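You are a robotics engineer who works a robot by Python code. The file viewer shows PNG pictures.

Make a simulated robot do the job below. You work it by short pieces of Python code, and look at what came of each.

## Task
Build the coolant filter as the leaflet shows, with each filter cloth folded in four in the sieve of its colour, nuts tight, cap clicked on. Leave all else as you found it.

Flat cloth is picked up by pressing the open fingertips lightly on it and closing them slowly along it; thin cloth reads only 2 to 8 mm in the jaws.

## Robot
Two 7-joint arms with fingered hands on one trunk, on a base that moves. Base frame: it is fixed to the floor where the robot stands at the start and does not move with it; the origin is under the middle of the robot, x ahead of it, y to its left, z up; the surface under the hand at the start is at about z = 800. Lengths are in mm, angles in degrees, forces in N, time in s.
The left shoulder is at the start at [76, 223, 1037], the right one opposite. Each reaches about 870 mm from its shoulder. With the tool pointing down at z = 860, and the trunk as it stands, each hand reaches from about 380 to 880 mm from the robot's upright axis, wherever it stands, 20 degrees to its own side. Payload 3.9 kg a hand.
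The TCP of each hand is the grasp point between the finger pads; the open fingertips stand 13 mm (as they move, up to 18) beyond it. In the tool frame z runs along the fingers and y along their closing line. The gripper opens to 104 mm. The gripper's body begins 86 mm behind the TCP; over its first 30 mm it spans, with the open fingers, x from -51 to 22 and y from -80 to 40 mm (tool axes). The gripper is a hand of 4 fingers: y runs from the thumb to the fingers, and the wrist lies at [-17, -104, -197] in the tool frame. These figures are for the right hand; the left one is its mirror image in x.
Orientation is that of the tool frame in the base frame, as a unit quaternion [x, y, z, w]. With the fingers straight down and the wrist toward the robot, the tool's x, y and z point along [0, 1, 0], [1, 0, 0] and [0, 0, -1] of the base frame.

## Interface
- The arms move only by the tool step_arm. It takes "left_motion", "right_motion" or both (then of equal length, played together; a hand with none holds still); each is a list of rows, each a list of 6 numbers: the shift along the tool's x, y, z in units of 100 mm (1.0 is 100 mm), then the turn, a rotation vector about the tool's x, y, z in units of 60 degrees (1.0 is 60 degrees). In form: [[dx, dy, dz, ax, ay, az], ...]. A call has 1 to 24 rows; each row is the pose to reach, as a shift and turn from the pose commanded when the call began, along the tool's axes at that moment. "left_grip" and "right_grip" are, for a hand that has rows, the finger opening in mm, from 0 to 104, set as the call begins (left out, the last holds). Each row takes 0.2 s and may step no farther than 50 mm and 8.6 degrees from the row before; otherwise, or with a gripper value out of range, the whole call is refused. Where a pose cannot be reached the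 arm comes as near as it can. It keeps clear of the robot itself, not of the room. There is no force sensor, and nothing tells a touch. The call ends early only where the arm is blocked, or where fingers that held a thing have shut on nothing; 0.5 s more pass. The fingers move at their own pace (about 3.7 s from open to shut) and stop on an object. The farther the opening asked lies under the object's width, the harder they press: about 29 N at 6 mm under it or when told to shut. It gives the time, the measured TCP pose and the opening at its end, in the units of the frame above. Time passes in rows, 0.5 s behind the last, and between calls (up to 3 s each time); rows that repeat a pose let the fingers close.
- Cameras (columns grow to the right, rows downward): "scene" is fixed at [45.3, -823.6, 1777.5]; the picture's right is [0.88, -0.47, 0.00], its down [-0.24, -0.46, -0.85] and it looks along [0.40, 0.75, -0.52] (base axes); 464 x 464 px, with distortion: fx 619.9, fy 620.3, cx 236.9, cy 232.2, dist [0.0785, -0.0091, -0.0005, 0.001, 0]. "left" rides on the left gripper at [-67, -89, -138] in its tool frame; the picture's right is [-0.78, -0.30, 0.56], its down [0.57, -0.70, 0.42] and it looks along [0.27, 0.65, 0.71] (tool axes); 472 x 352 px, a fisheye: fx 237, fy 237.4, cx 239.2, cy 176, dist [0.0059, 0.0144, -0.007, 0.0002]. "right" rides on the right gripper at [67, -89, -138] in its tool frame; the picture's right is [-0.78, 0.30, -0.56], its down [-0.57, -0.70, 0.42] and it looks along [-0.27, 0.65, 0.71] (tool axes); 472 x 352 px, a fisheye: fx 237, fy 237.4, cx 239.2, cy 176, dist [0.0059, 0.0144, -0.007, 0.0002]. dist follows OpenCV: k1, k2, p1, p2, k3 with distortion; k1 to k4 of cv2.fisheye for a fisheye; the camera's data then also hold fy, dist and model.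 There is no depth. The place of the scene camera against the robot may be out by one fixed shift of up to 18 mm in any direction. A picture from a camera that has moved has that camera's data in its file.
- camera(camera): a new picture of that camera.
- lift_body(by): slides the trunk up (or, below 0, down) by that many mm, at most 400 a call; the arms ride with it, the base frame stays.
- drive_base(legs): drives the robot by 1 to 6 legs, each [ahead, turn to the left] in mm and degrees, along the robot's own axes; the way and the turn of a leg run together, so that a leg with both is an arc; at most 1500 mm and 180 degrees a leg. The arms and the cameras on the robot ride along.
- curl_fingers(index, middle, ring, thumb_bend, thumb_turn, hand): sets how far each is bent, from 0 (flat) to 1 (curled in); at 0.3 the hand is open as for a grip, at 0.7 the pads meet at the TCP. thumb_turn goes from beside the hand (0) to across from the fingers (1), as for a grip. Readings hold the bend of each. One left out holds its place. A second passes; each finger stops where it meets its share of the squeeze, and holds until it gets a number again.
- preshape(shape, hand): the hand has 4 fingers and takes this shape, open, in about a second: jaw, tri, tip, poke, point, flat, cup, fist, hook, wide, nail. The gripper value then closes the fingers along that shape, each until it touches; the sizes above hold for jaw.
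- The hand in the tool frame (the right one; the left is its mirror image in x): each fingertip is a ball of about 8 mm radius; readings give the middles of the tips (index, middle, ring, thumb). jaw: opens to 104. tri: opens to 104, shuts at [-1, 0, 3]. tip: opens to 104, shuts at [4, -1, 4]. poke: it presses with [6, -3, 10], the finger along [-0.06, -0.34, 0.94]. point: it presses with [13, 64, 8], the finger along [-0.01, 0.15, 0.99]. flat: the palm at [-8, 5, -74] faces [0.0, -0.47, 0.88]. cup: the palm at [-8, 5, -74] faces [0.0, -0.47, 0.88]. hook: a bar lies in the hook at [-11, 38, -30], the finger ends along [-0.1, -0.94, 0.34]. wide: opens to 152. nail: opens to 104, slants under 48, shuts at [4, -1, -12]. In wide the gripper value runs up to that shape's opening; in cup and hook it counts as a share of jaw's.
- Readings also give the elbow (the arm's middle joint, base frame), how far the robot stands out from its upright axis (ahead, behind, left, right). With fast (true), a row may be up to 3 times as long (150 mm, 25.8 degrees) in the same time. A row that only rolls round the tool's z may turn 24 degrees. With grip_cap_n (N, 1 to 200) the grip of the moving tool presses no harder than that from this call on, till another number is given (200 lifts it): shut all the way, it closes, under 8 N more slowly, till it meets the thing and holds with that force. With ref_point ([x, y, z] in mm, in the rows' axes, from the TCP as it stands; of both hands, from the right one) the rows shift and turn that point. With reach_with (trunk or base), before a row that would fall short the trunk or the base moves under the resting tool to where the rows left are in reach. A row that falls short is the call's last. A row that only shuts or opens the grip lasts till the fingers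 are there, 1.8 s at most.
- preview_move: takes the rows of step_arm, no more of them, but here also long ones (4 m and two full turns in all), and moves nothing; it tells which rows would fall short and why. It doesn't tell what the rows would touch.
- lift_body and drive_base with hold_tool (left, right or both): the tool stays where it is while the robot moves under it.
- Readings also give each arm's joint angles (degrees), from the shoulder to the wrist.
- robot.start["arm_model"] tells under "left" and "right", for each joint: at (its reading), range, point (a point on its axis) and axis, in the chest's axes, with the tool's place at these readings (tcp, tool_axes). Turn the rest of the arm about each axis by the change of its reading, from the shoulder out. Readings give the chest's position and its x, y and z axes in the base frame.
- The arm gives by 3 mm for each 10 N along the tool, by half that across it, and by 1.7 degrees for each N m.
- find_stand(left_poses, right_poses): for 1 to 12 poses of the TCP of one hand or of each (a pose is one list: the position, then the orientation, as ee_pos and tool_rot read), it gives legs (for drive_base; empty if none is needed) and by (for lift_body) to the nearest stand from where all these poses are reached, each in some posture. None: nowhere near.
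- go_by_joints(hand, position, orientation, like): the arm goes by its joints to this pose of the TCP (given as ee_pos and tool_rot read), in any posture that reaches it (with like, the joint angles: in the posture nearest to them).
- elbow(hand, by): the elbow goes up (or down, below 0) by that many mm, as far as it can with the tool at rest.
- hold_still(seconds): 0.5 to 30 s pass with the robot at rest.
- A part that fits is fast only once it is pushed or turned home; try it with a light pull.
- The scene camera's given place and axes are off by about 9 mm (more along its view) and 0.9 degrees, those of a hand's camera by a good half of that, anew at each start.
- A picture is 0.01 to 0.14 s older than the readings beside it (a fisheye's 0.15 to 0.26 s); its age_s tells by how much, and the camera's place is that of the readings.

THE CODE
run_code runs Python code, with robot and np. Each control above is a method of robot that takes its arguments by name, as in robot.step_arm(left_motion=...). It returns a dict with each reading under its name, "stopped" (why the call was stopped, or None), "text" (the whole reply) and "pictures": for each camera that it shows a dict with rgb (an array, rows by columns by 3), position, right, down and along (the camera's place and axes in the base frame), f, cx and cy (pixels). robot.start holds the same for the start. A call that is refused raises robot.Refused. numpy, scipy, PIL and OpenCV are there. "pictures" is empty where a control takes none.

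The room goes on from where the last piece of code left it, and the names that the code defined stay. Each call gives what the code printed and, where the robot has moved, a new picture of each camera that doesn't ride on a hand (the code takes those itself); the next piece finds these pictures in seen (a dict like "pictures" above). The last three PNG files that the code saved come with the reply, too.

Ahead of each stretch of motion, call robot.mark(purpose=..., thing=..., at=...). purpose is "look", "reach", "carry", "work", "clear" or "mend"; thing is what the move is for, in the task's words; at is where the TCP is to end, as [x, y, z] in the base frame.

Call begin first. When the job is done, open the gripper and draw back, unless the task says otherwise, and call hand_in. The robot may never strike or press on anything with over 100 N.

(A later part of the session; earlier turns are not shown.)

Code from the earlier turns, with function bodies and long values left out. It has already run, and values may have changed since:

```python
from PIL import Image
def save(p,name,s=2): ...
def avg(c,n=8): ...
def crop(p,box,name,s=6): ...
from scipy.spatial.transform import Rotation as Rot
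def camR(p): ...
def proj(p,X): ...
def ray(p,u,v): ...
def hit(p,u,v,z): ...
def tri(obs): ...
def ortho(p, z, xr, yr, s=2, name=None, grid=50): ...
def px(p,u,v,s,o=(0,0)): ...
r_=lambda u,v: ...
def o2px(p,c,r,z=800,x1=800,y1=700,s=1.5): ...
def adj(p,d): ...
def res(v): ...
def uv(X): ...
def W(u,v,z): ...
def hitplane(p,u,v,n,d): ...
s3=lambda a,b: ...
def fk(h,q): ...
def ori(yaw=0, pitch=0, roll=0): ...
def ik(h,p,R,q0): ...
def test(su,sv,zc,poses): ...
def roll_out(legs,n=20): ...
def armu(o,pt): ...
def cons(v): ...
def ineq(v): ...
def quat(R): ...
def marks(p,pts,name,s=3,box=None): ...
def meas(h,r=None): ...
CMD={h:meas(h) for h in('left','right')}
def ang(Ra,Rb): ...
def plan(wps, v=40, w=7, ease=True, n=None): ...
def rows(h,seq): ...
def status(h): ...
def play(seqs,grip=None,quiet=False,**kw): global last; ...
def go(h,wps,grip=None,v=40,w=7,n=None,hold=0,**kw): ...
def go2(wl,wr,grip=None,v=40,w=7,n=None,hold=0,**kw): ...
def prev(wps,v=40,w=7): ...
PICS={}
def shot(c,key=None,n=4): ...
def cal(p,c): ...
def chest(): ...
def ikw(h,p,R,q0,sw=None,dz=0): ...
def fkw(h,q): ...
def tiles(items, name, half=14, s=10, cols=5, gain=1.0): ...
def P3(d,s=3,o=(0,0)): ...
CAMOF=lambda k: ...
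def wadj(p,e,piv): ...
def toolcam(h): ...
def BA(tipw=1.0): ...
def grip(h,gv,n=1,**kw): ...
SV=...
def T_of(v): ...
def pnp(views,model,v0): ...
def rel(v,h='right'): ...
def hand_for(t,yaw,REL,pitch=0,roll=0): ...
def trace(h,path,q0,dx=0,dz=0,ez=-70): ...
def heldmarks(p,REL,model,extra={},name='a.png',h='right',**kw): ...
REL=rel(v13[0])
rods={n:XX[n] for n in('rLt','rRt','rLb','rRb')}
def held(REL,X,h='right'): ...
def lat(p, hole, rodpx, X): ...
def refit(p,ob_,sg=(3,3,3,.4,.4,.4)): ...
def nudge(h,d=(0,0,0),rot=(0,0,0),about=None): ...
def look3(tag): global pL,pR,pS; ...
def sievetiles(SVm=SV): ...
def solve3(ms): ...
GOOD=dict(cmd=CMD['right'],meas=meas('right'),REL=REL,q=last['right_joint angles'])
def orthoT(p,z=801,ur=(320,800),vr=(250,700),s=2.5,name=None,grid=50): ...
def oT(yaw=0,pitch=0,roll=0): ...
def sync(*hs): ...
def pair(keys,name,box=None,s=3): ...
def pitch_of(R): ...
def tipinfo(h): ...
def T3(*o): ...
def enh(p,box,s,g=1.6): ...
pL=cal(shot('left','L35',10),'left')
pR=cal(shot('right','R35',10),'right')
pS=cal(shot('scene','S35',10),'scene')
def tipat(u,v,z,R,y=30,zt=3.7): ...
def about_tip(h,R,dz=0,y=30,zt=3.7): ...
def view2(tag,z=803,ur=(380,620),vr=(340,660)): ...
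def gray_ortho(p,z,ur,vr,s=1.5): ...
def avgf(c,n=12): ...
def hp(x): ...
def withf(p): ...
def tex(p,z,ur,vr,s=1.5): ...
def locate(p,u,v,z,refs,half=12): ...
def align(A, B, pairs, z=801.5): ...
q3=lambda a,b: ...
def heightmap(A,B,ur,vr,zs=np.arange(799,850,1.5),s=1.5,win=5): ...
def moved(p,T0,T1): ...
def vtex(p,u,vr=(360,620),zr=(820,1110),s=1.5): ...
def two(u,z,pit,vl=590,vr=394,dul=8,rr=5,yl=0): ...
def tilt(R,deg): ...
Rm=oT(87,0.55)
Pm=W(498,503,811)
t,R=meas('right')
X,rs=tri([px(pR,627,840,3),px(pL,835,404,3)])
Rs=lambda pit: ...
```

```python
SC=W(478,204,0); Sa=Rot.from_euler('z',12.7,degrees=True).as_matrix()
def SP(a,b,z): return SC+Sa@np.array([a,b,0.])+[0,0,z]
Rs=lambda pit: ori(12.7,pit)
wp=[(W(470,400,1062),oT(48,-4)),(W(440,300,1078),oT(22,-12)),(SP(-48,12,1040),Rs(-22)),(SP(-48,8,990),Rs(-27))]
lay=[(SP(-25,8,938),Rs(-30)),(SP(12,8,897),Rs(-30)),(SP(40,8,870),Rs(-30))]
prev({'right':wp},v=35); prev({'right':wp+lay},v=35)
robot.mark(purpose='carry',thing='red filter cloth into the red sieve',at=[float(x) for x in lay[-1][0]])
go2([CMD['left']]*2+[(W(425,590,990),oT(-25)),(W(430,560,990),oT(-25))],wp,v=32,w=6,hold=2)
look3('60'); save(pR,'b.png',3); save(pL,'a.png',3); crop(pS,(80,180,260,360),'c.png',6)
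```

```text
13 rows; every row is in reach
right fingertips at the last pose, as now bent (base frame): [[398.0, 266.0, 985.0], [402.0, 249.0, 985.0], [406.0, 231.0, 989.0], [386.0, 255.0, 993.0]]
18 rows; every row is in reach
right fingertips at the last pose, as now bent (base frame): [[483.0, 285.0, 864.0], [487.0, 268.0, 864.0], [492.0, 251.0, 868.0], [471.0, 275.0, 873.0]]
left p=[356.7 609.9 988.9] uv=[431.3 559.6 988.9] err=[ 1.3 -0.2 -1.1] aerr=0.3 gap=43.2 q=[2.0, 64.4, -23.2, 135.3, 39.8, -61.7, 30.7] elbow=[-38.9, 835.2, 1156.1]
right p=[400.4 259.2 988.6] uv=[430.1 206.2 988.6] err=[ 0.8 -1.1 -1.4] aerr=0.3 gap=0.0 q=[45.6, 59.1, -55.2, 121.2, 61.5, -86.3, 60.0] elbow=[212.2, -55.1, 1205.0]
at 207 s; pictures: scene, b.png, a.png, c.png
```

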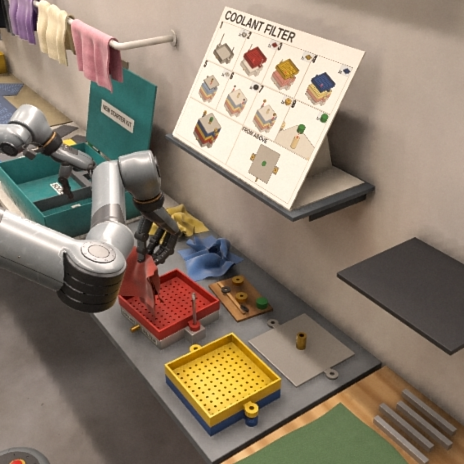

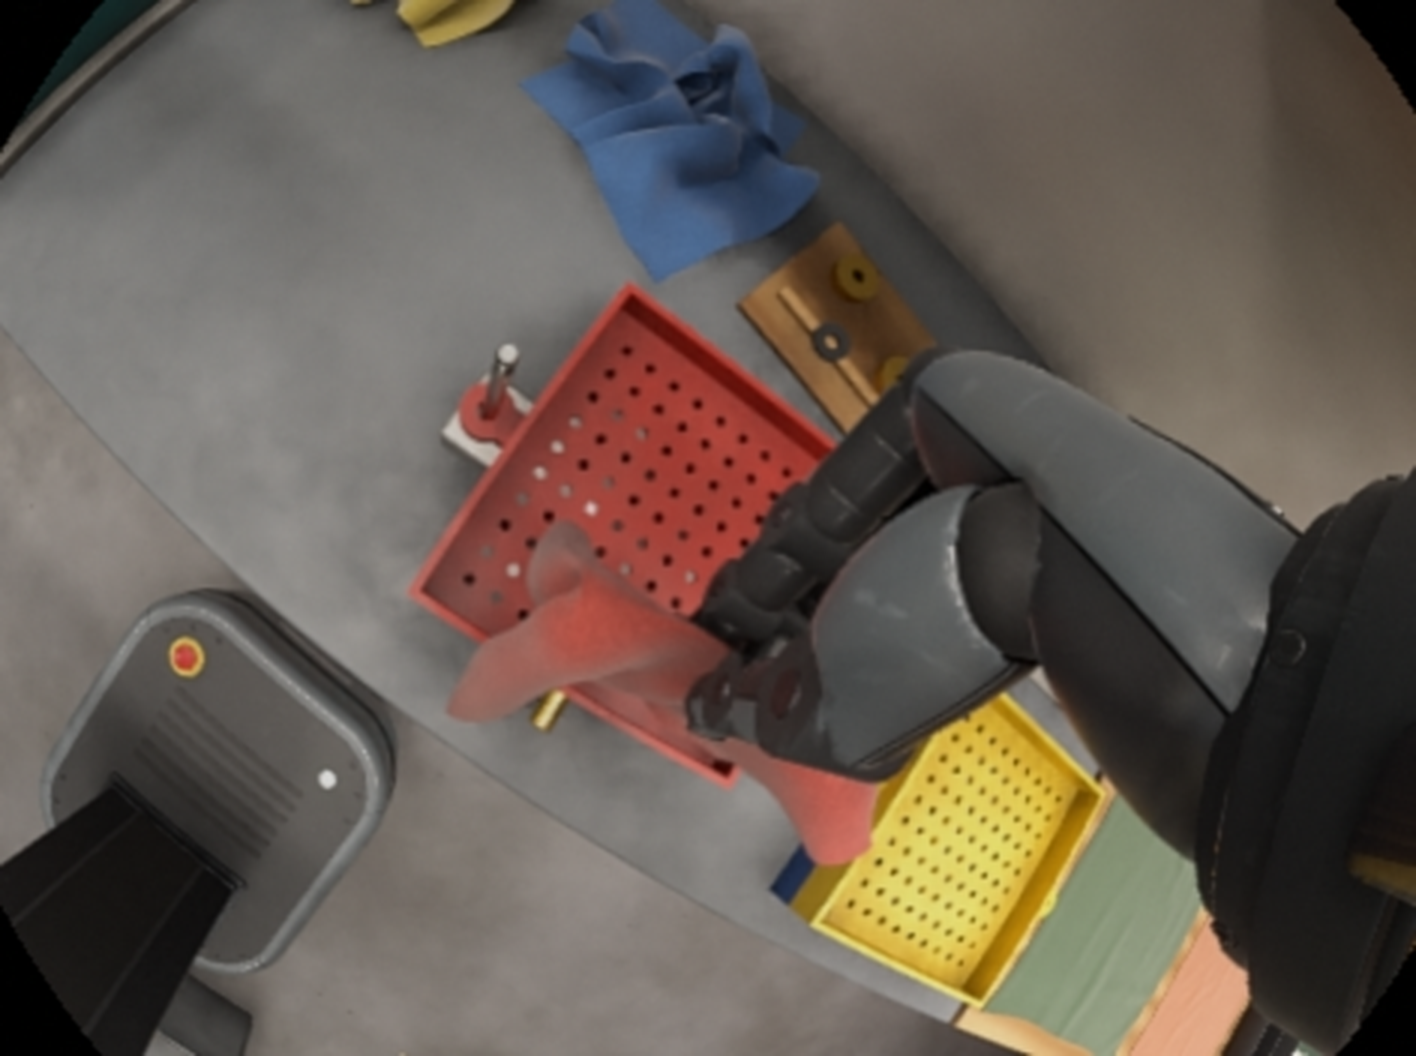

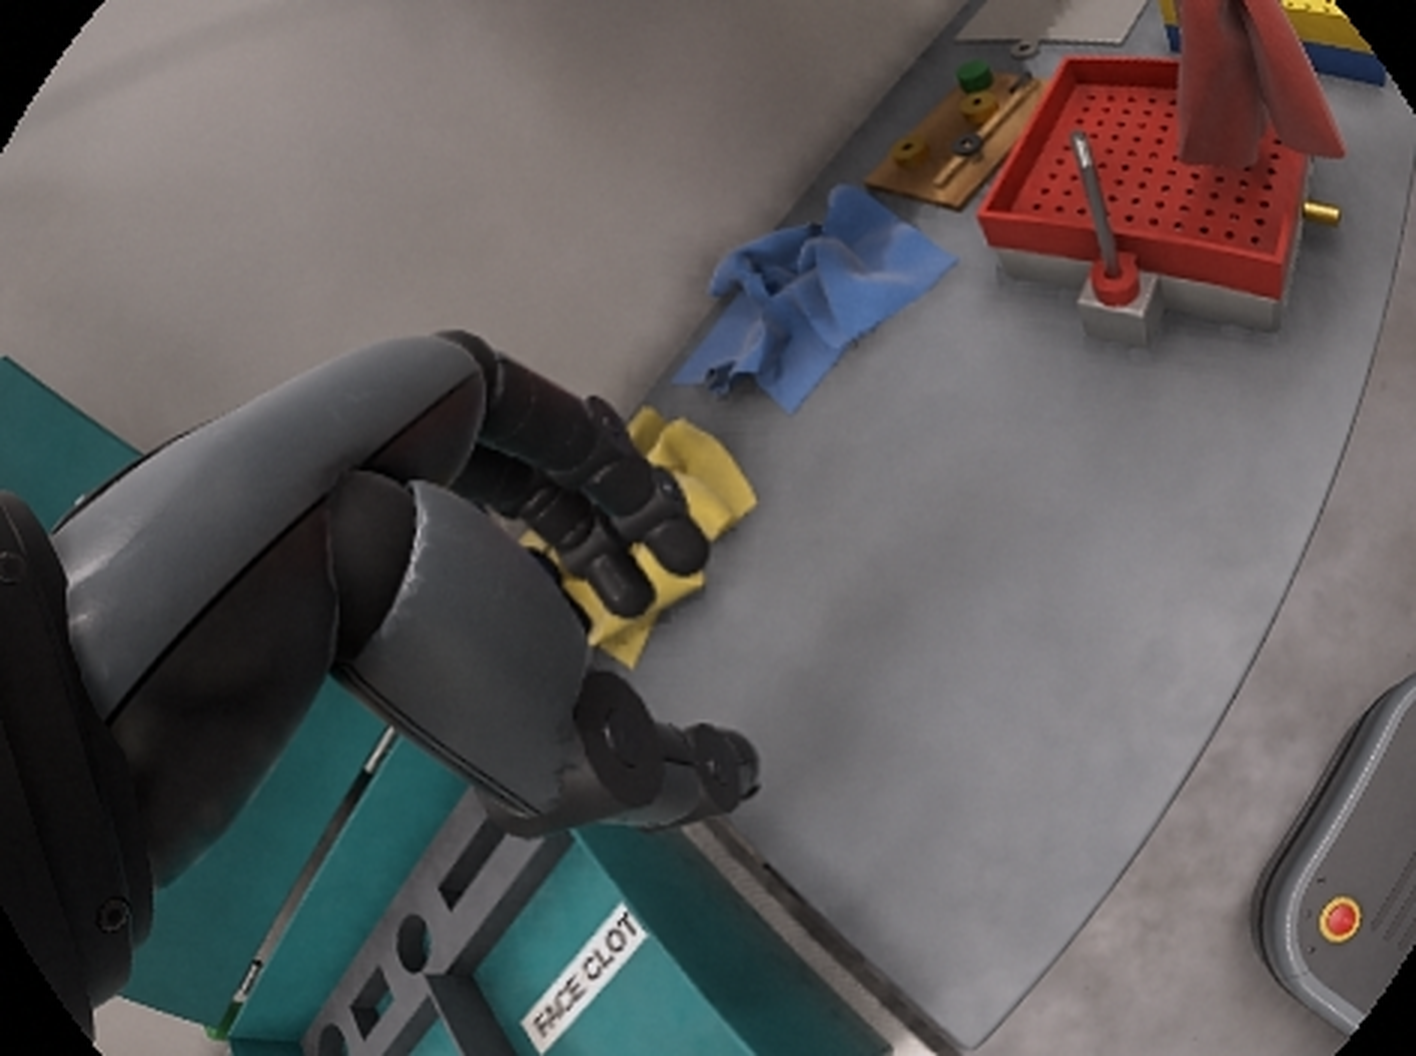

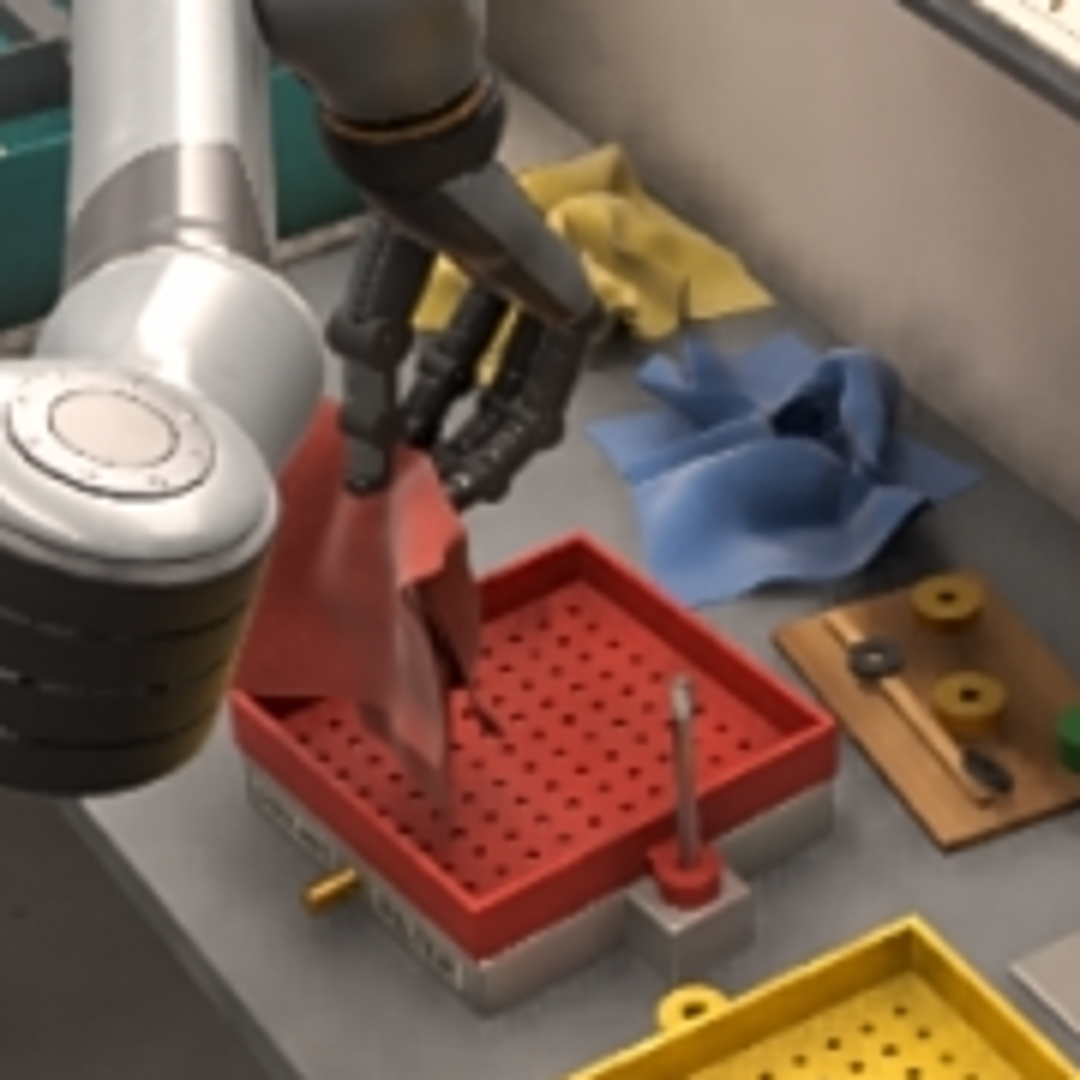

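```python
import time
time.sleep(1.5)
pR=cal(shot('right','R61',1),'right'); pL=cal(shot('left','L61',1),'left'); pS=cal(shot('scene','S61',2),'scene')
Image.fromarray(enh(pR,(120,150,320,310),6)).save('b.png'); Image.fromarray(enh(pL,(330,0,472,110),8)).save('a.png'); Image.fromarray(enh(pS,(105,230,225,350),9)).save('c.png')
```

```text
at 210 s; pictures: b.png, a.png, c.png
```

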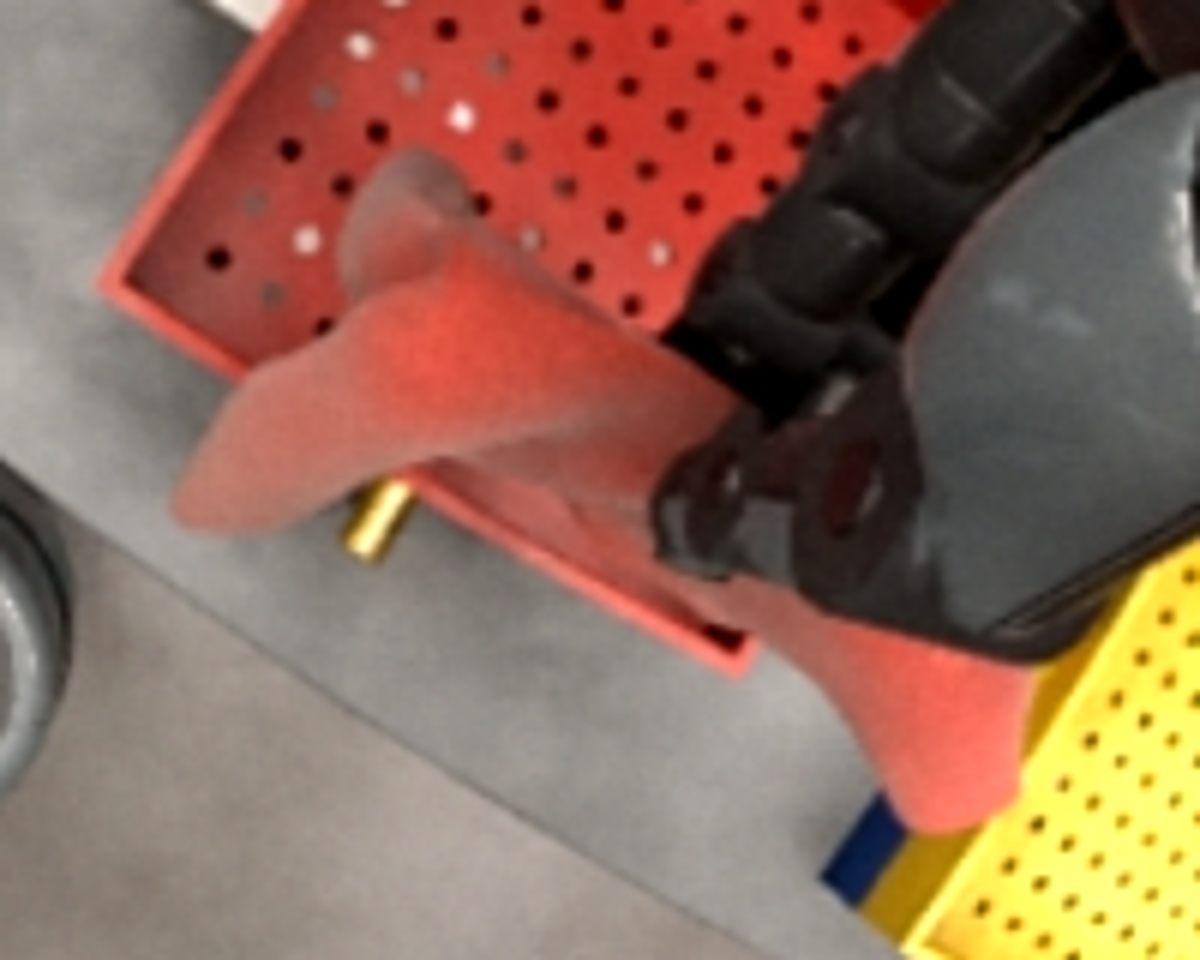

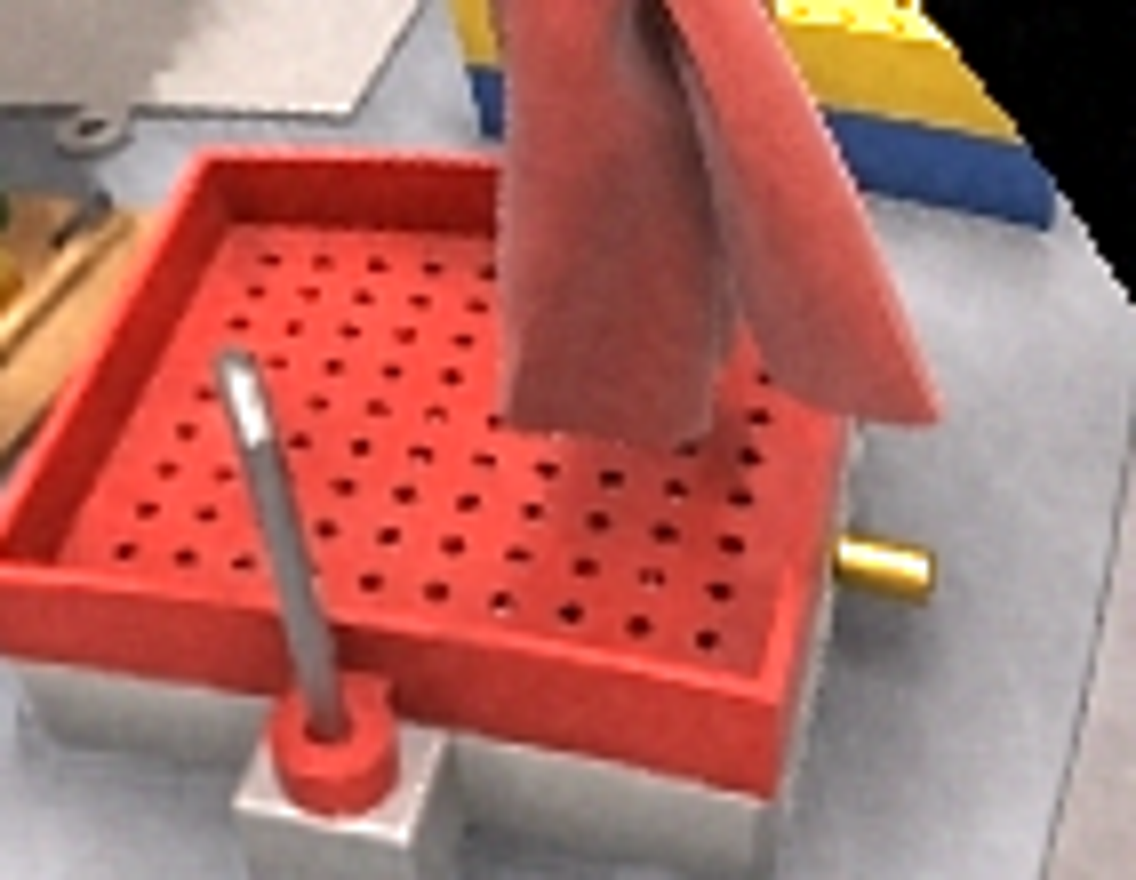

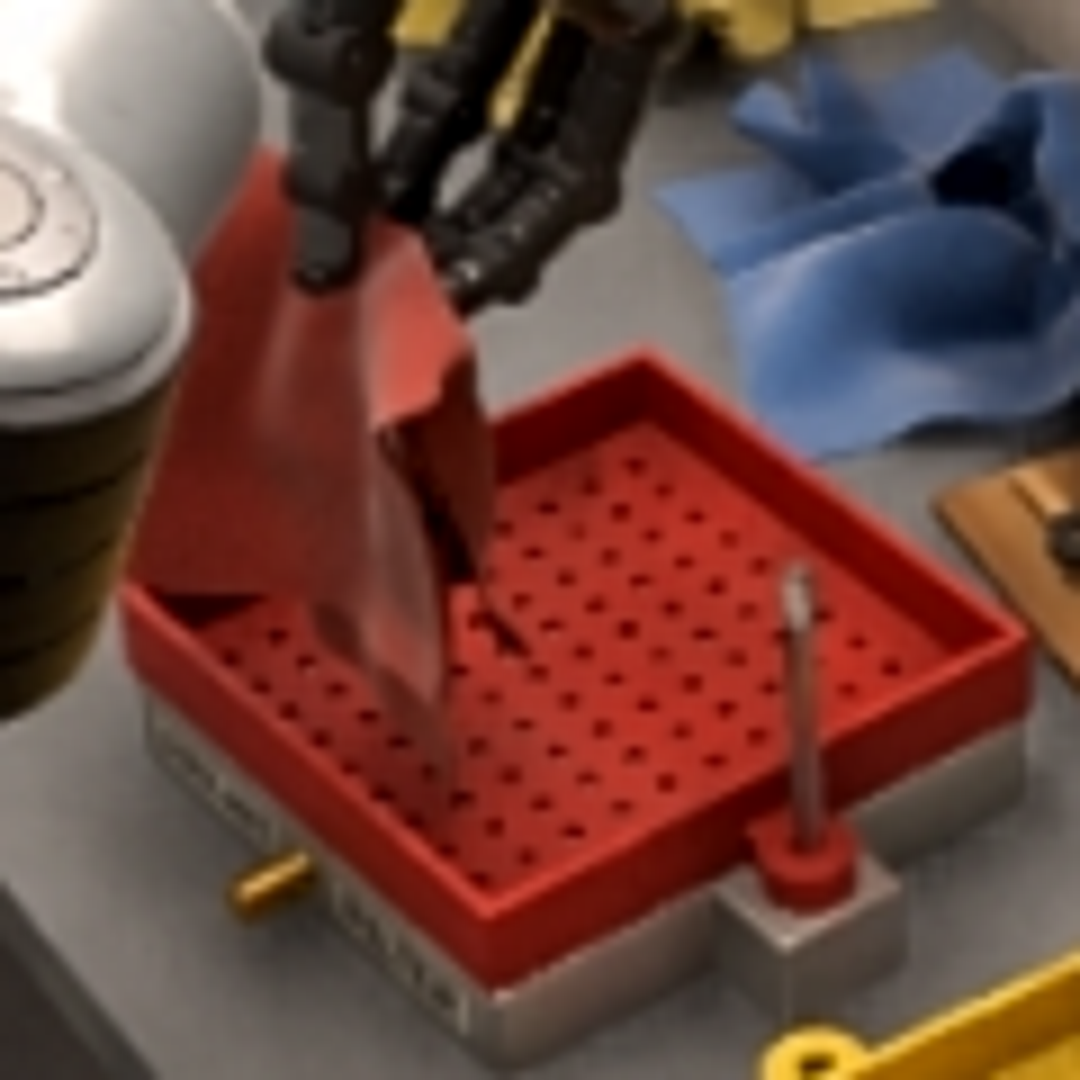

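```python
lay=[(SP(-100,8,982),Rs(-27)),(SP(-112,8,950),Rs(-27)),(SP(-90,8,920),Rs(-30)),(SP(-35,8,898),Rs(-33)),(SP(20,8,884),Rs(-33)),(SP(48,8,873),Rs(-33))]
prev({'right':lay},v=18)
robot.mark(purpose='carry',thing='red filter cloth into the red sieve',at=[float(x) for x in lay[-1][0]])
go('right',lay,v=18,hold=1)
look3('62'); Image.fromarray(enh(pR,(80,100,340,352),5)).save('b.png'); Image.fromarray(enh(pL,(300,0,472,130),7)).save('a.png'); Image.fromarray(enh(pS,(105,230,235,360),8)).save('c.png')
```

```text
17 rows; every row is in reach
right fingertips at the last pose, as now bent (base frame): [[490.0, 287.0, 867.0], [495.0, 270.0, 866.0], [500.0, 252.0, 871.0], [480.0, 276.0, 877.0]]
right p=[493.3 281.  871.4] uv=[525.  216.  871.4] err=[ 0.  -0.4 -1.6] aerr=0.4 gap=0.0 q=[52.0, 37.0, -64.0, 79.3, 61.7, -76.9, 43.4] elbow=[255.1, 44.9, 1165.0]
at 213 s; pictures: scene, b.png, a.png, c.png
```

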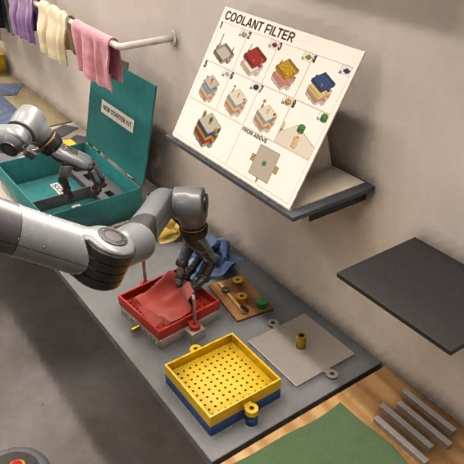

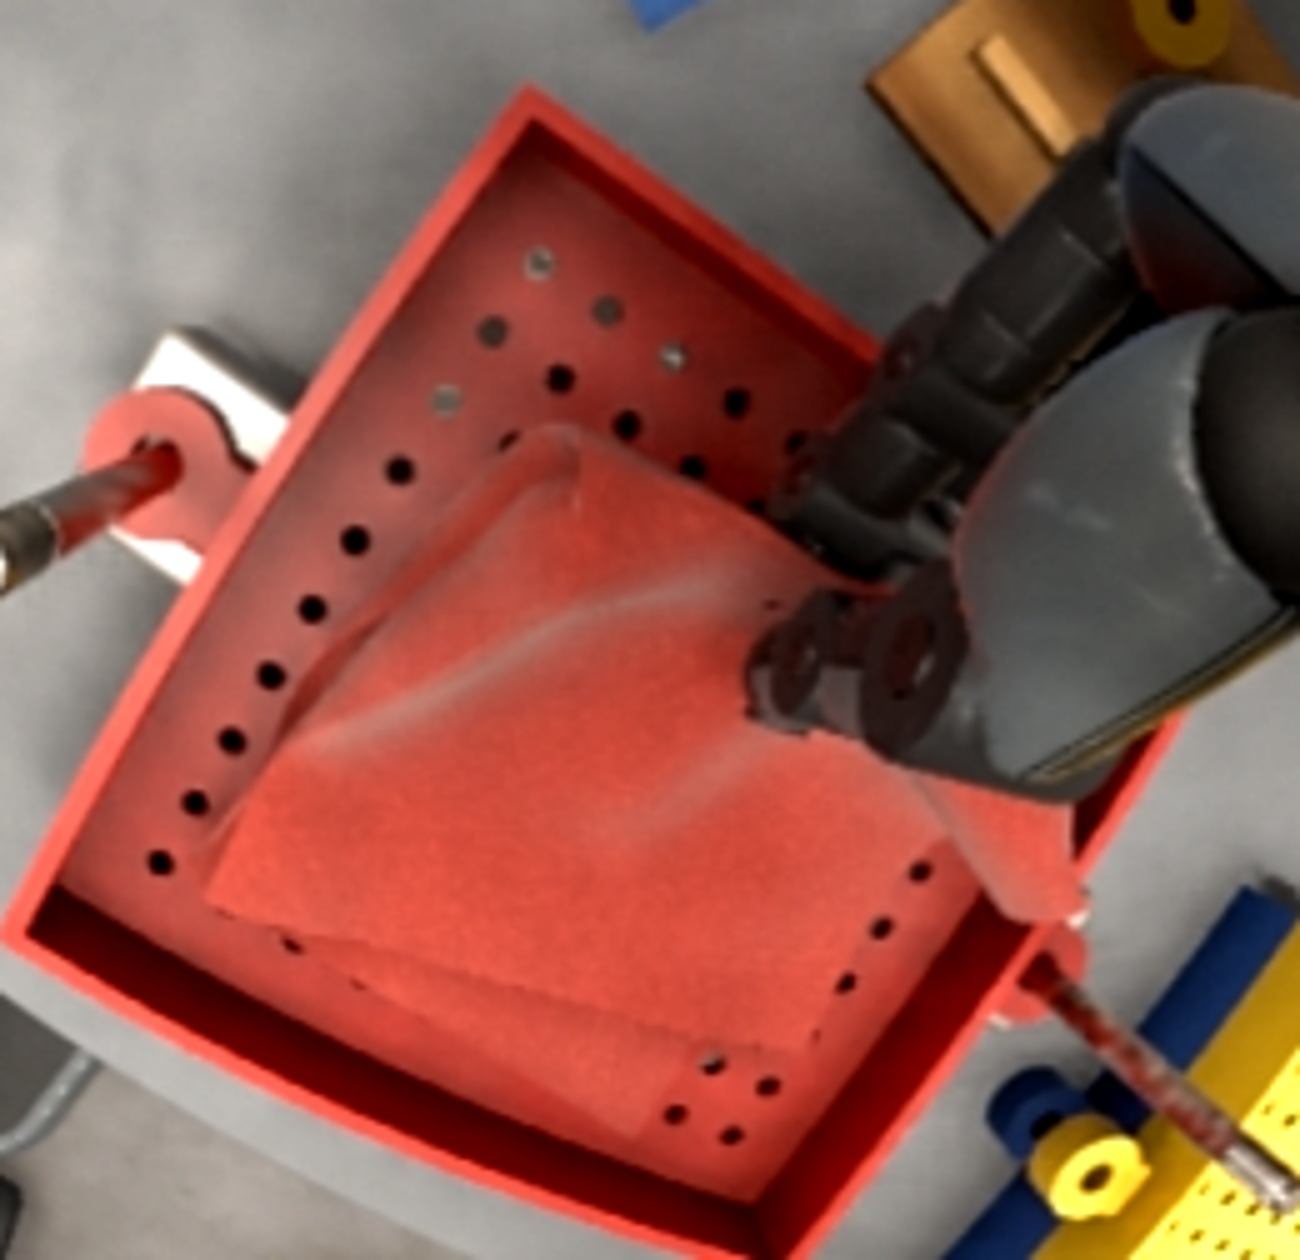

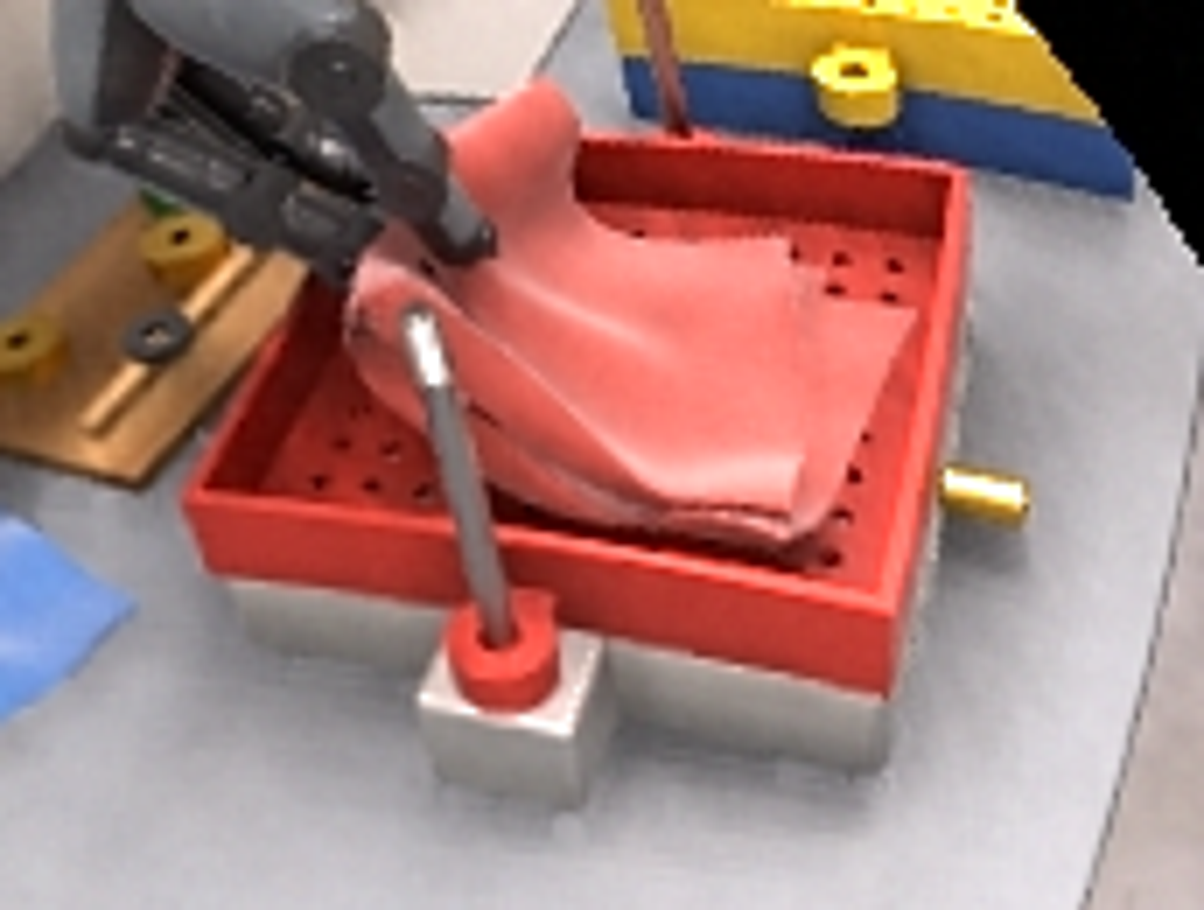

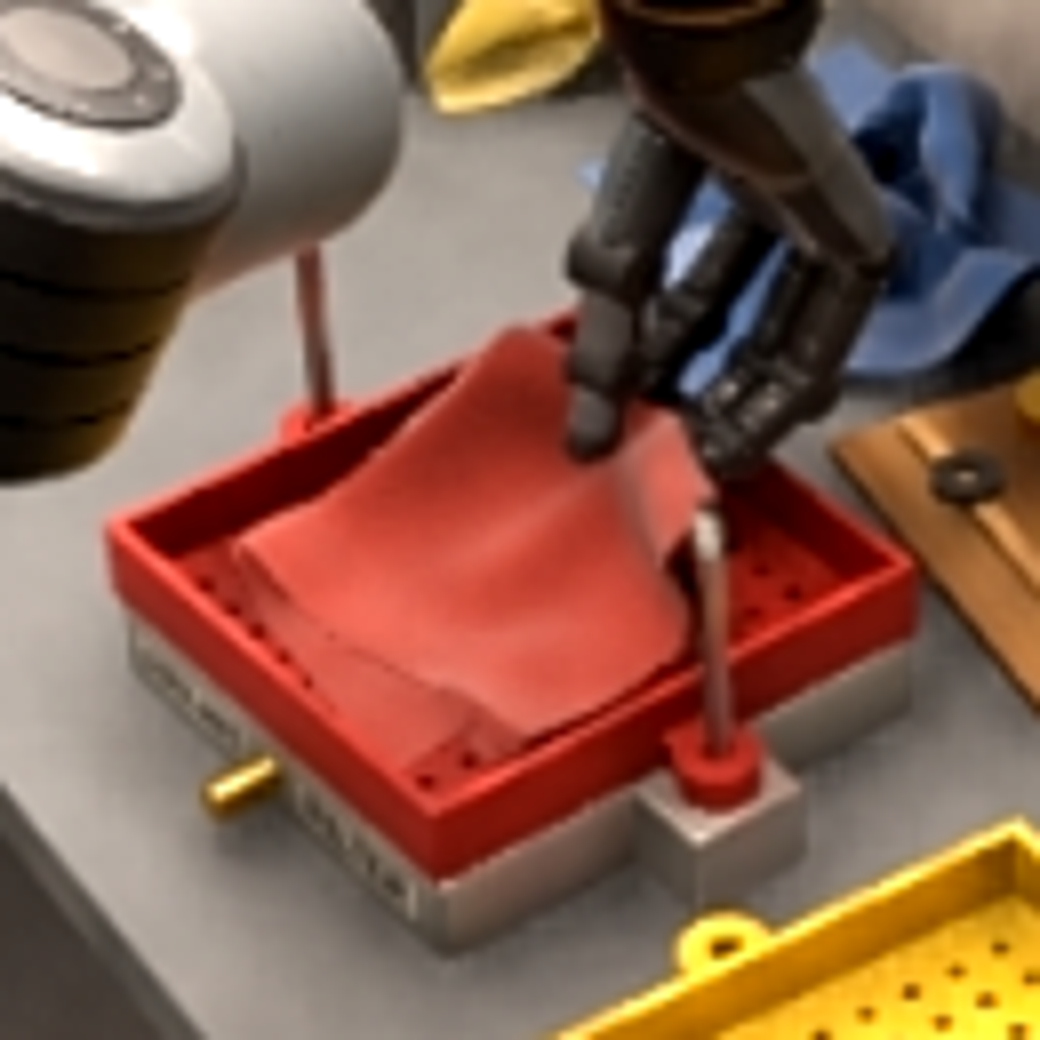

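```python
pr,Rr=CMD['right']
off=lambda a,c: Sa@np.array([a,0,0.])+[0,0,c]
sR=[(pr+off(0,min(i,3)*1.3),Rr) for i in range(7)]+[(pr+off(a,c),Rr) for a,c in [(4,6),(11,9),(18,14),(23,24),(24,42),(20,62)]]
robot.mark(purpose='clear',thing='red filter cloth',at=[float(x) for x in sR[-1][0]])
play({'right':sR},{'right':30})
look3('63'); Image.fromarray(enh(pR,(100,100,360,352),5)).save('b.png'); Image.fromarray(enh(pL,(300,0,472,130),7)).save('a.png'); Image.fromarray(enh(pS,(105,230,235,360),8)).save('c.png')
```

```text
right p=[511.4 284.5 930.2] uv=[543.4 217.2 930.2] err=[-1.4 -1.3 -4.8] aerr=0.6 gap=31.6 q=[56.4, 38.1, -60.4, 80.5, 64.9, -83.2, 42.6] elbow=[266.9, 46.0, 1186.9]
at 217 s; pictures: scene, b.png, a.png, c.png
```

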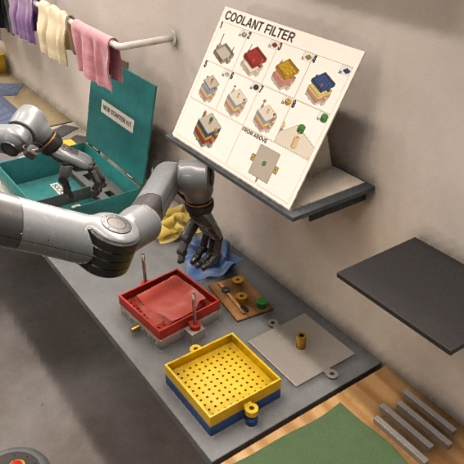

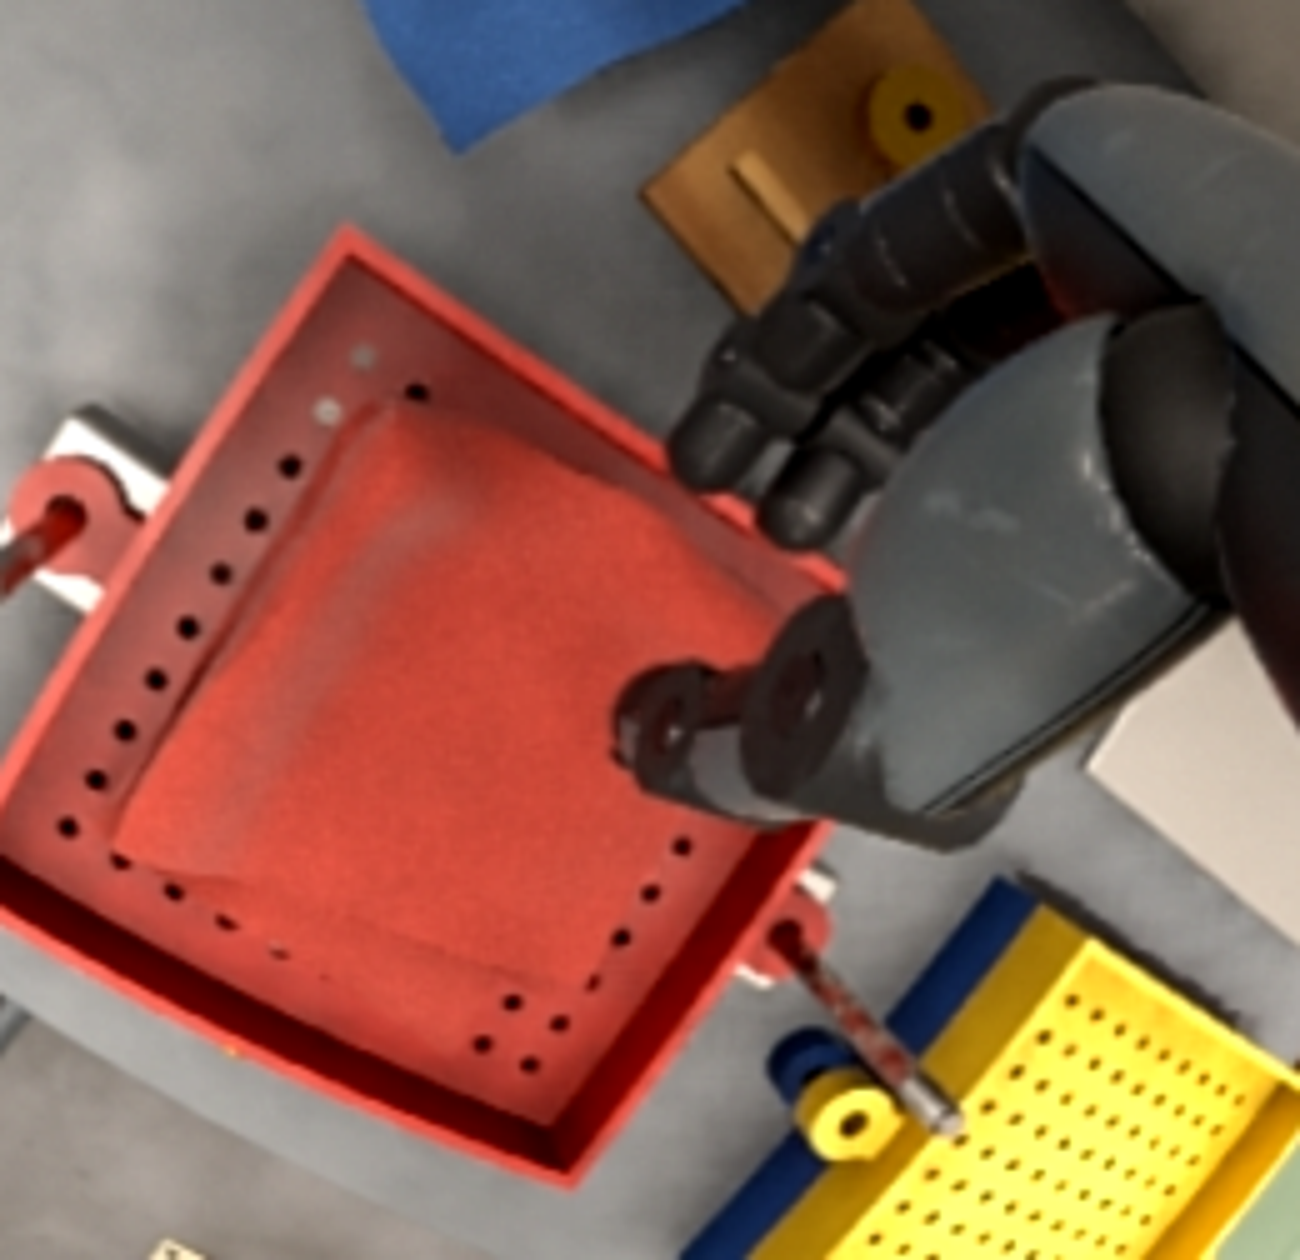

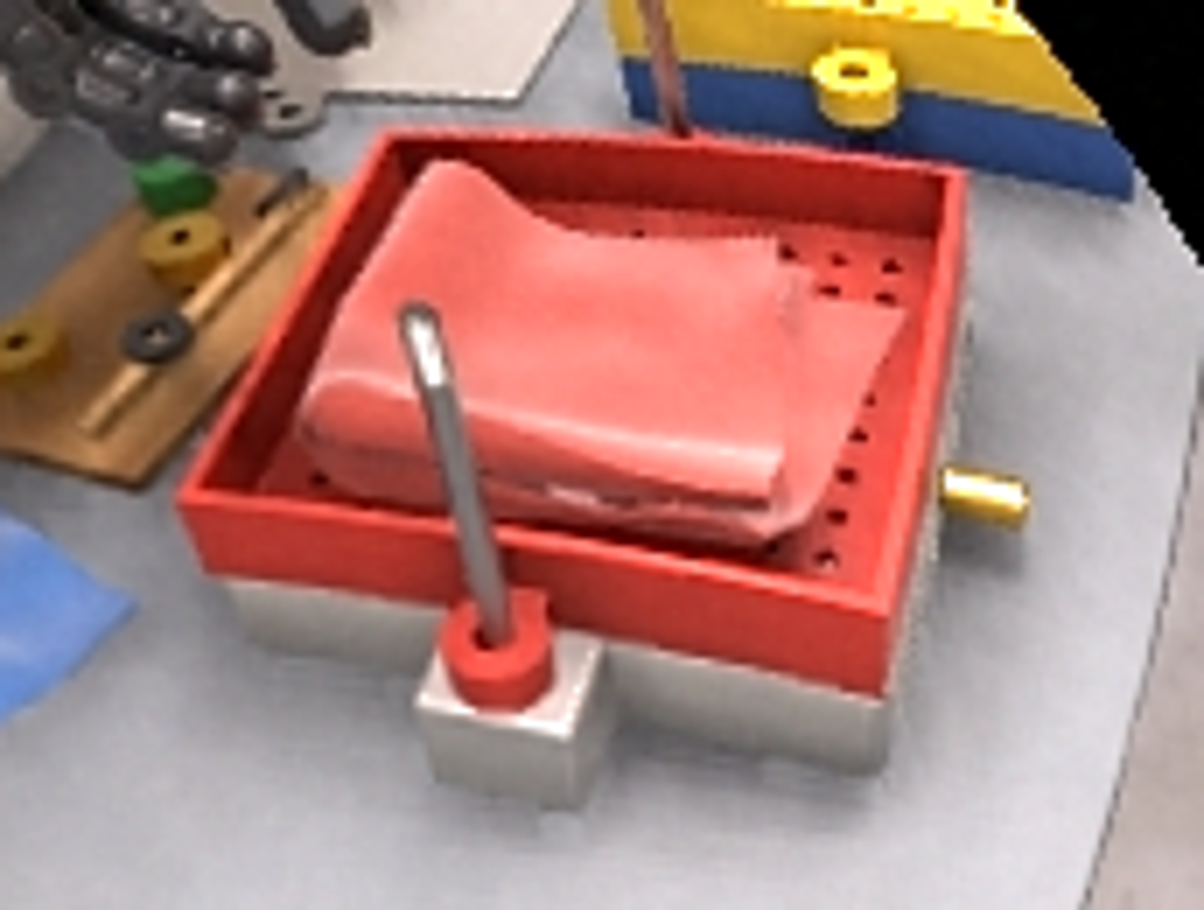

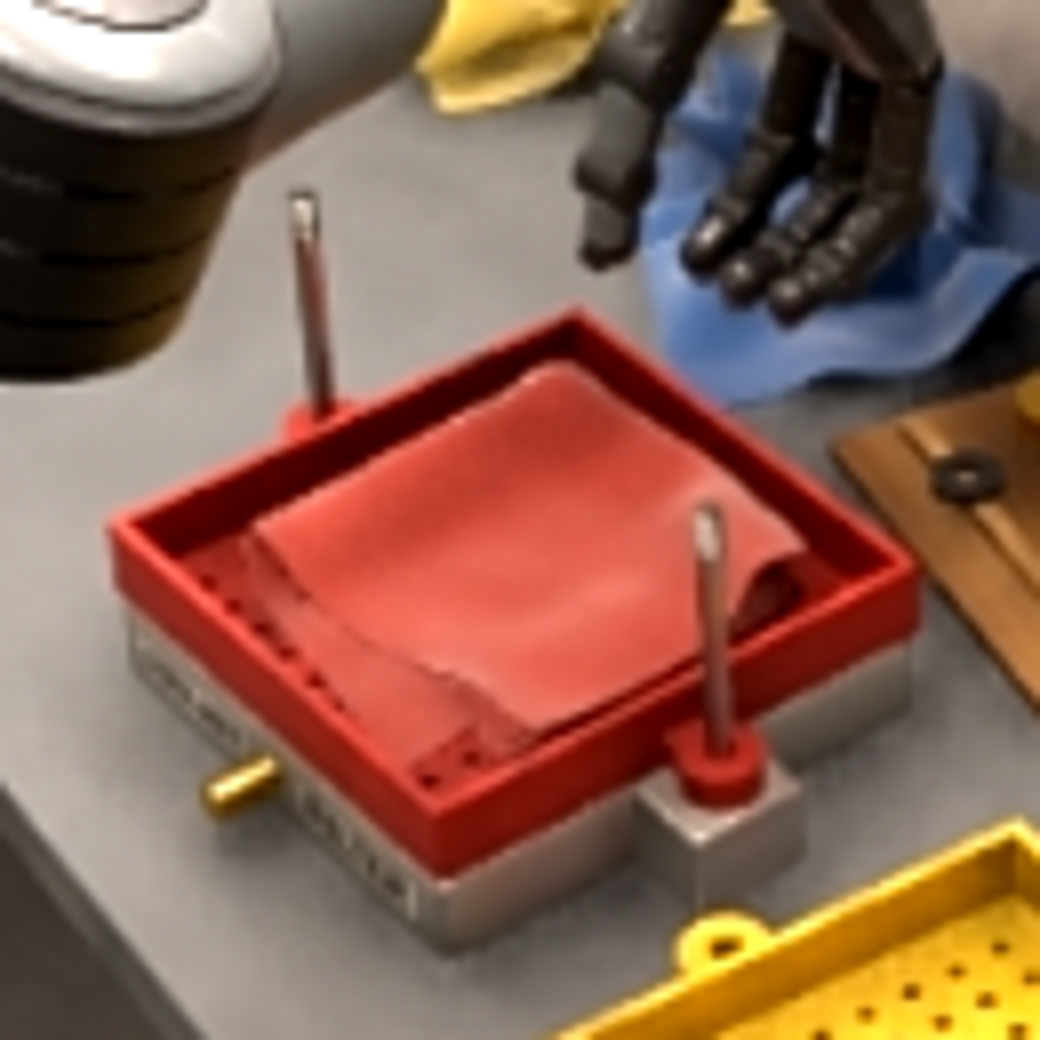

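```python
S63=PICS['S63']
robot.mark(purpose='clear',thing='red filter cloth',at=[float(x) for x in W(470,200,965)])
go('right',[(W(528,216,925),ori(12.7,-26)),(W(480,205,950),ori(12.7,-5))],v=25,w=6)
look3('64')
Image.fromarray(np.hstack([enh(PICS['S62'],(150,0,390,240),3),enh(PICS['S64'],(150,0,390,240),3)])).save('a.png')
d=np.abs(PICS['S62']['rgb'].astype(float)-PICS['S64']['rgb']).mean(2); print('leaflet diff',d[20:150,230:350].mean(), d[20:150,230:350].max())
Image.fromarray(enh(S63,(150,110,270,230),8)).save('c.png')
print(SV); print(REL); print(rods); print(GOOD)
```

```text
right p=[450.6 263.9 948.6] uv=[480.5 204.5 948.6] err=[ 0.5 -0.4 -1.4] aerr=0.5 gap=31.6 q=[36.8, 59.5, -60.1, 120.6, 31.3, -68.4, 65.8] elbow=[184.2, -67.0, 1178.0]
leaflet diff 0.44623931623931623 2.3333333333333335
{'s1': (85.0, 85.0, 25.3), 's2': (85.0, -85.0, 25.3), 's3': (-85.0, -85.0, 25.3), 's4': (-85.0, 85.0, 25.3), 'b1': (85.0, 85.0, 0), 'b2': (85.0, -85.0, 0), 'b3': (-85.0, -85.0, 0), 'b4': (-85.0, 85.0, 0), 'earL': (0, 101.4, 12), 'earR': (0, -101.4, 12)}
(array([-11.4007328 ,  71.91105169,  50.44390703]), array([[-0.14856385,  0.98714032, -0.05901508],
       [ 0.90143913,  0.15972077,  0.40236399],
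       [ 0.40661565,  0.00657824, -0.91357564]]))
{'rLt': array([426.18188713, 362.18545894, 928.8727316 ]), 'rRt': array([470.84353765, 164.1812897 , 928.78757595]), 'rLb': array([426.19308803, 362.23425548, 829.20814199]), 'rRb': array([470.91563471, 163.99619588, 829.4484934 ])}
{'cmd': (array([366.04749483, 243.77170404, 931.75291133]), array([[-0.36338353,  0.84593413,  0.39031764],
       [ 0.93030727,  0.3518809 ,  0.10348052],
       [-0.04980762,  0.40071845, -0.91484639]])), 'meas': (array([364.6, 243.6, 932.1]), array([[-0.37173706,  0.84180487,  0.39137721],
       [ 0.92711685,  0.35826032,  0.11001766],
       [-0.04760153,  0.40375005, -0.91363012]])), 'REL': (array([-11.4007328 ,  71.91105169,  50.44390703]), array([[-0.14856385,  0.98714032, -0.05901508],
       [ 0.90143913,  0.15972077,  0.40236399],
       [ 0.40661565,  0.00657824, -0.91357564]])), 'q': [-27.4, 22.7, -27.9, 131.5, -12.4, -38.2, 19.4]}
at 219 s; pictures: scene, a.png, c.png
```

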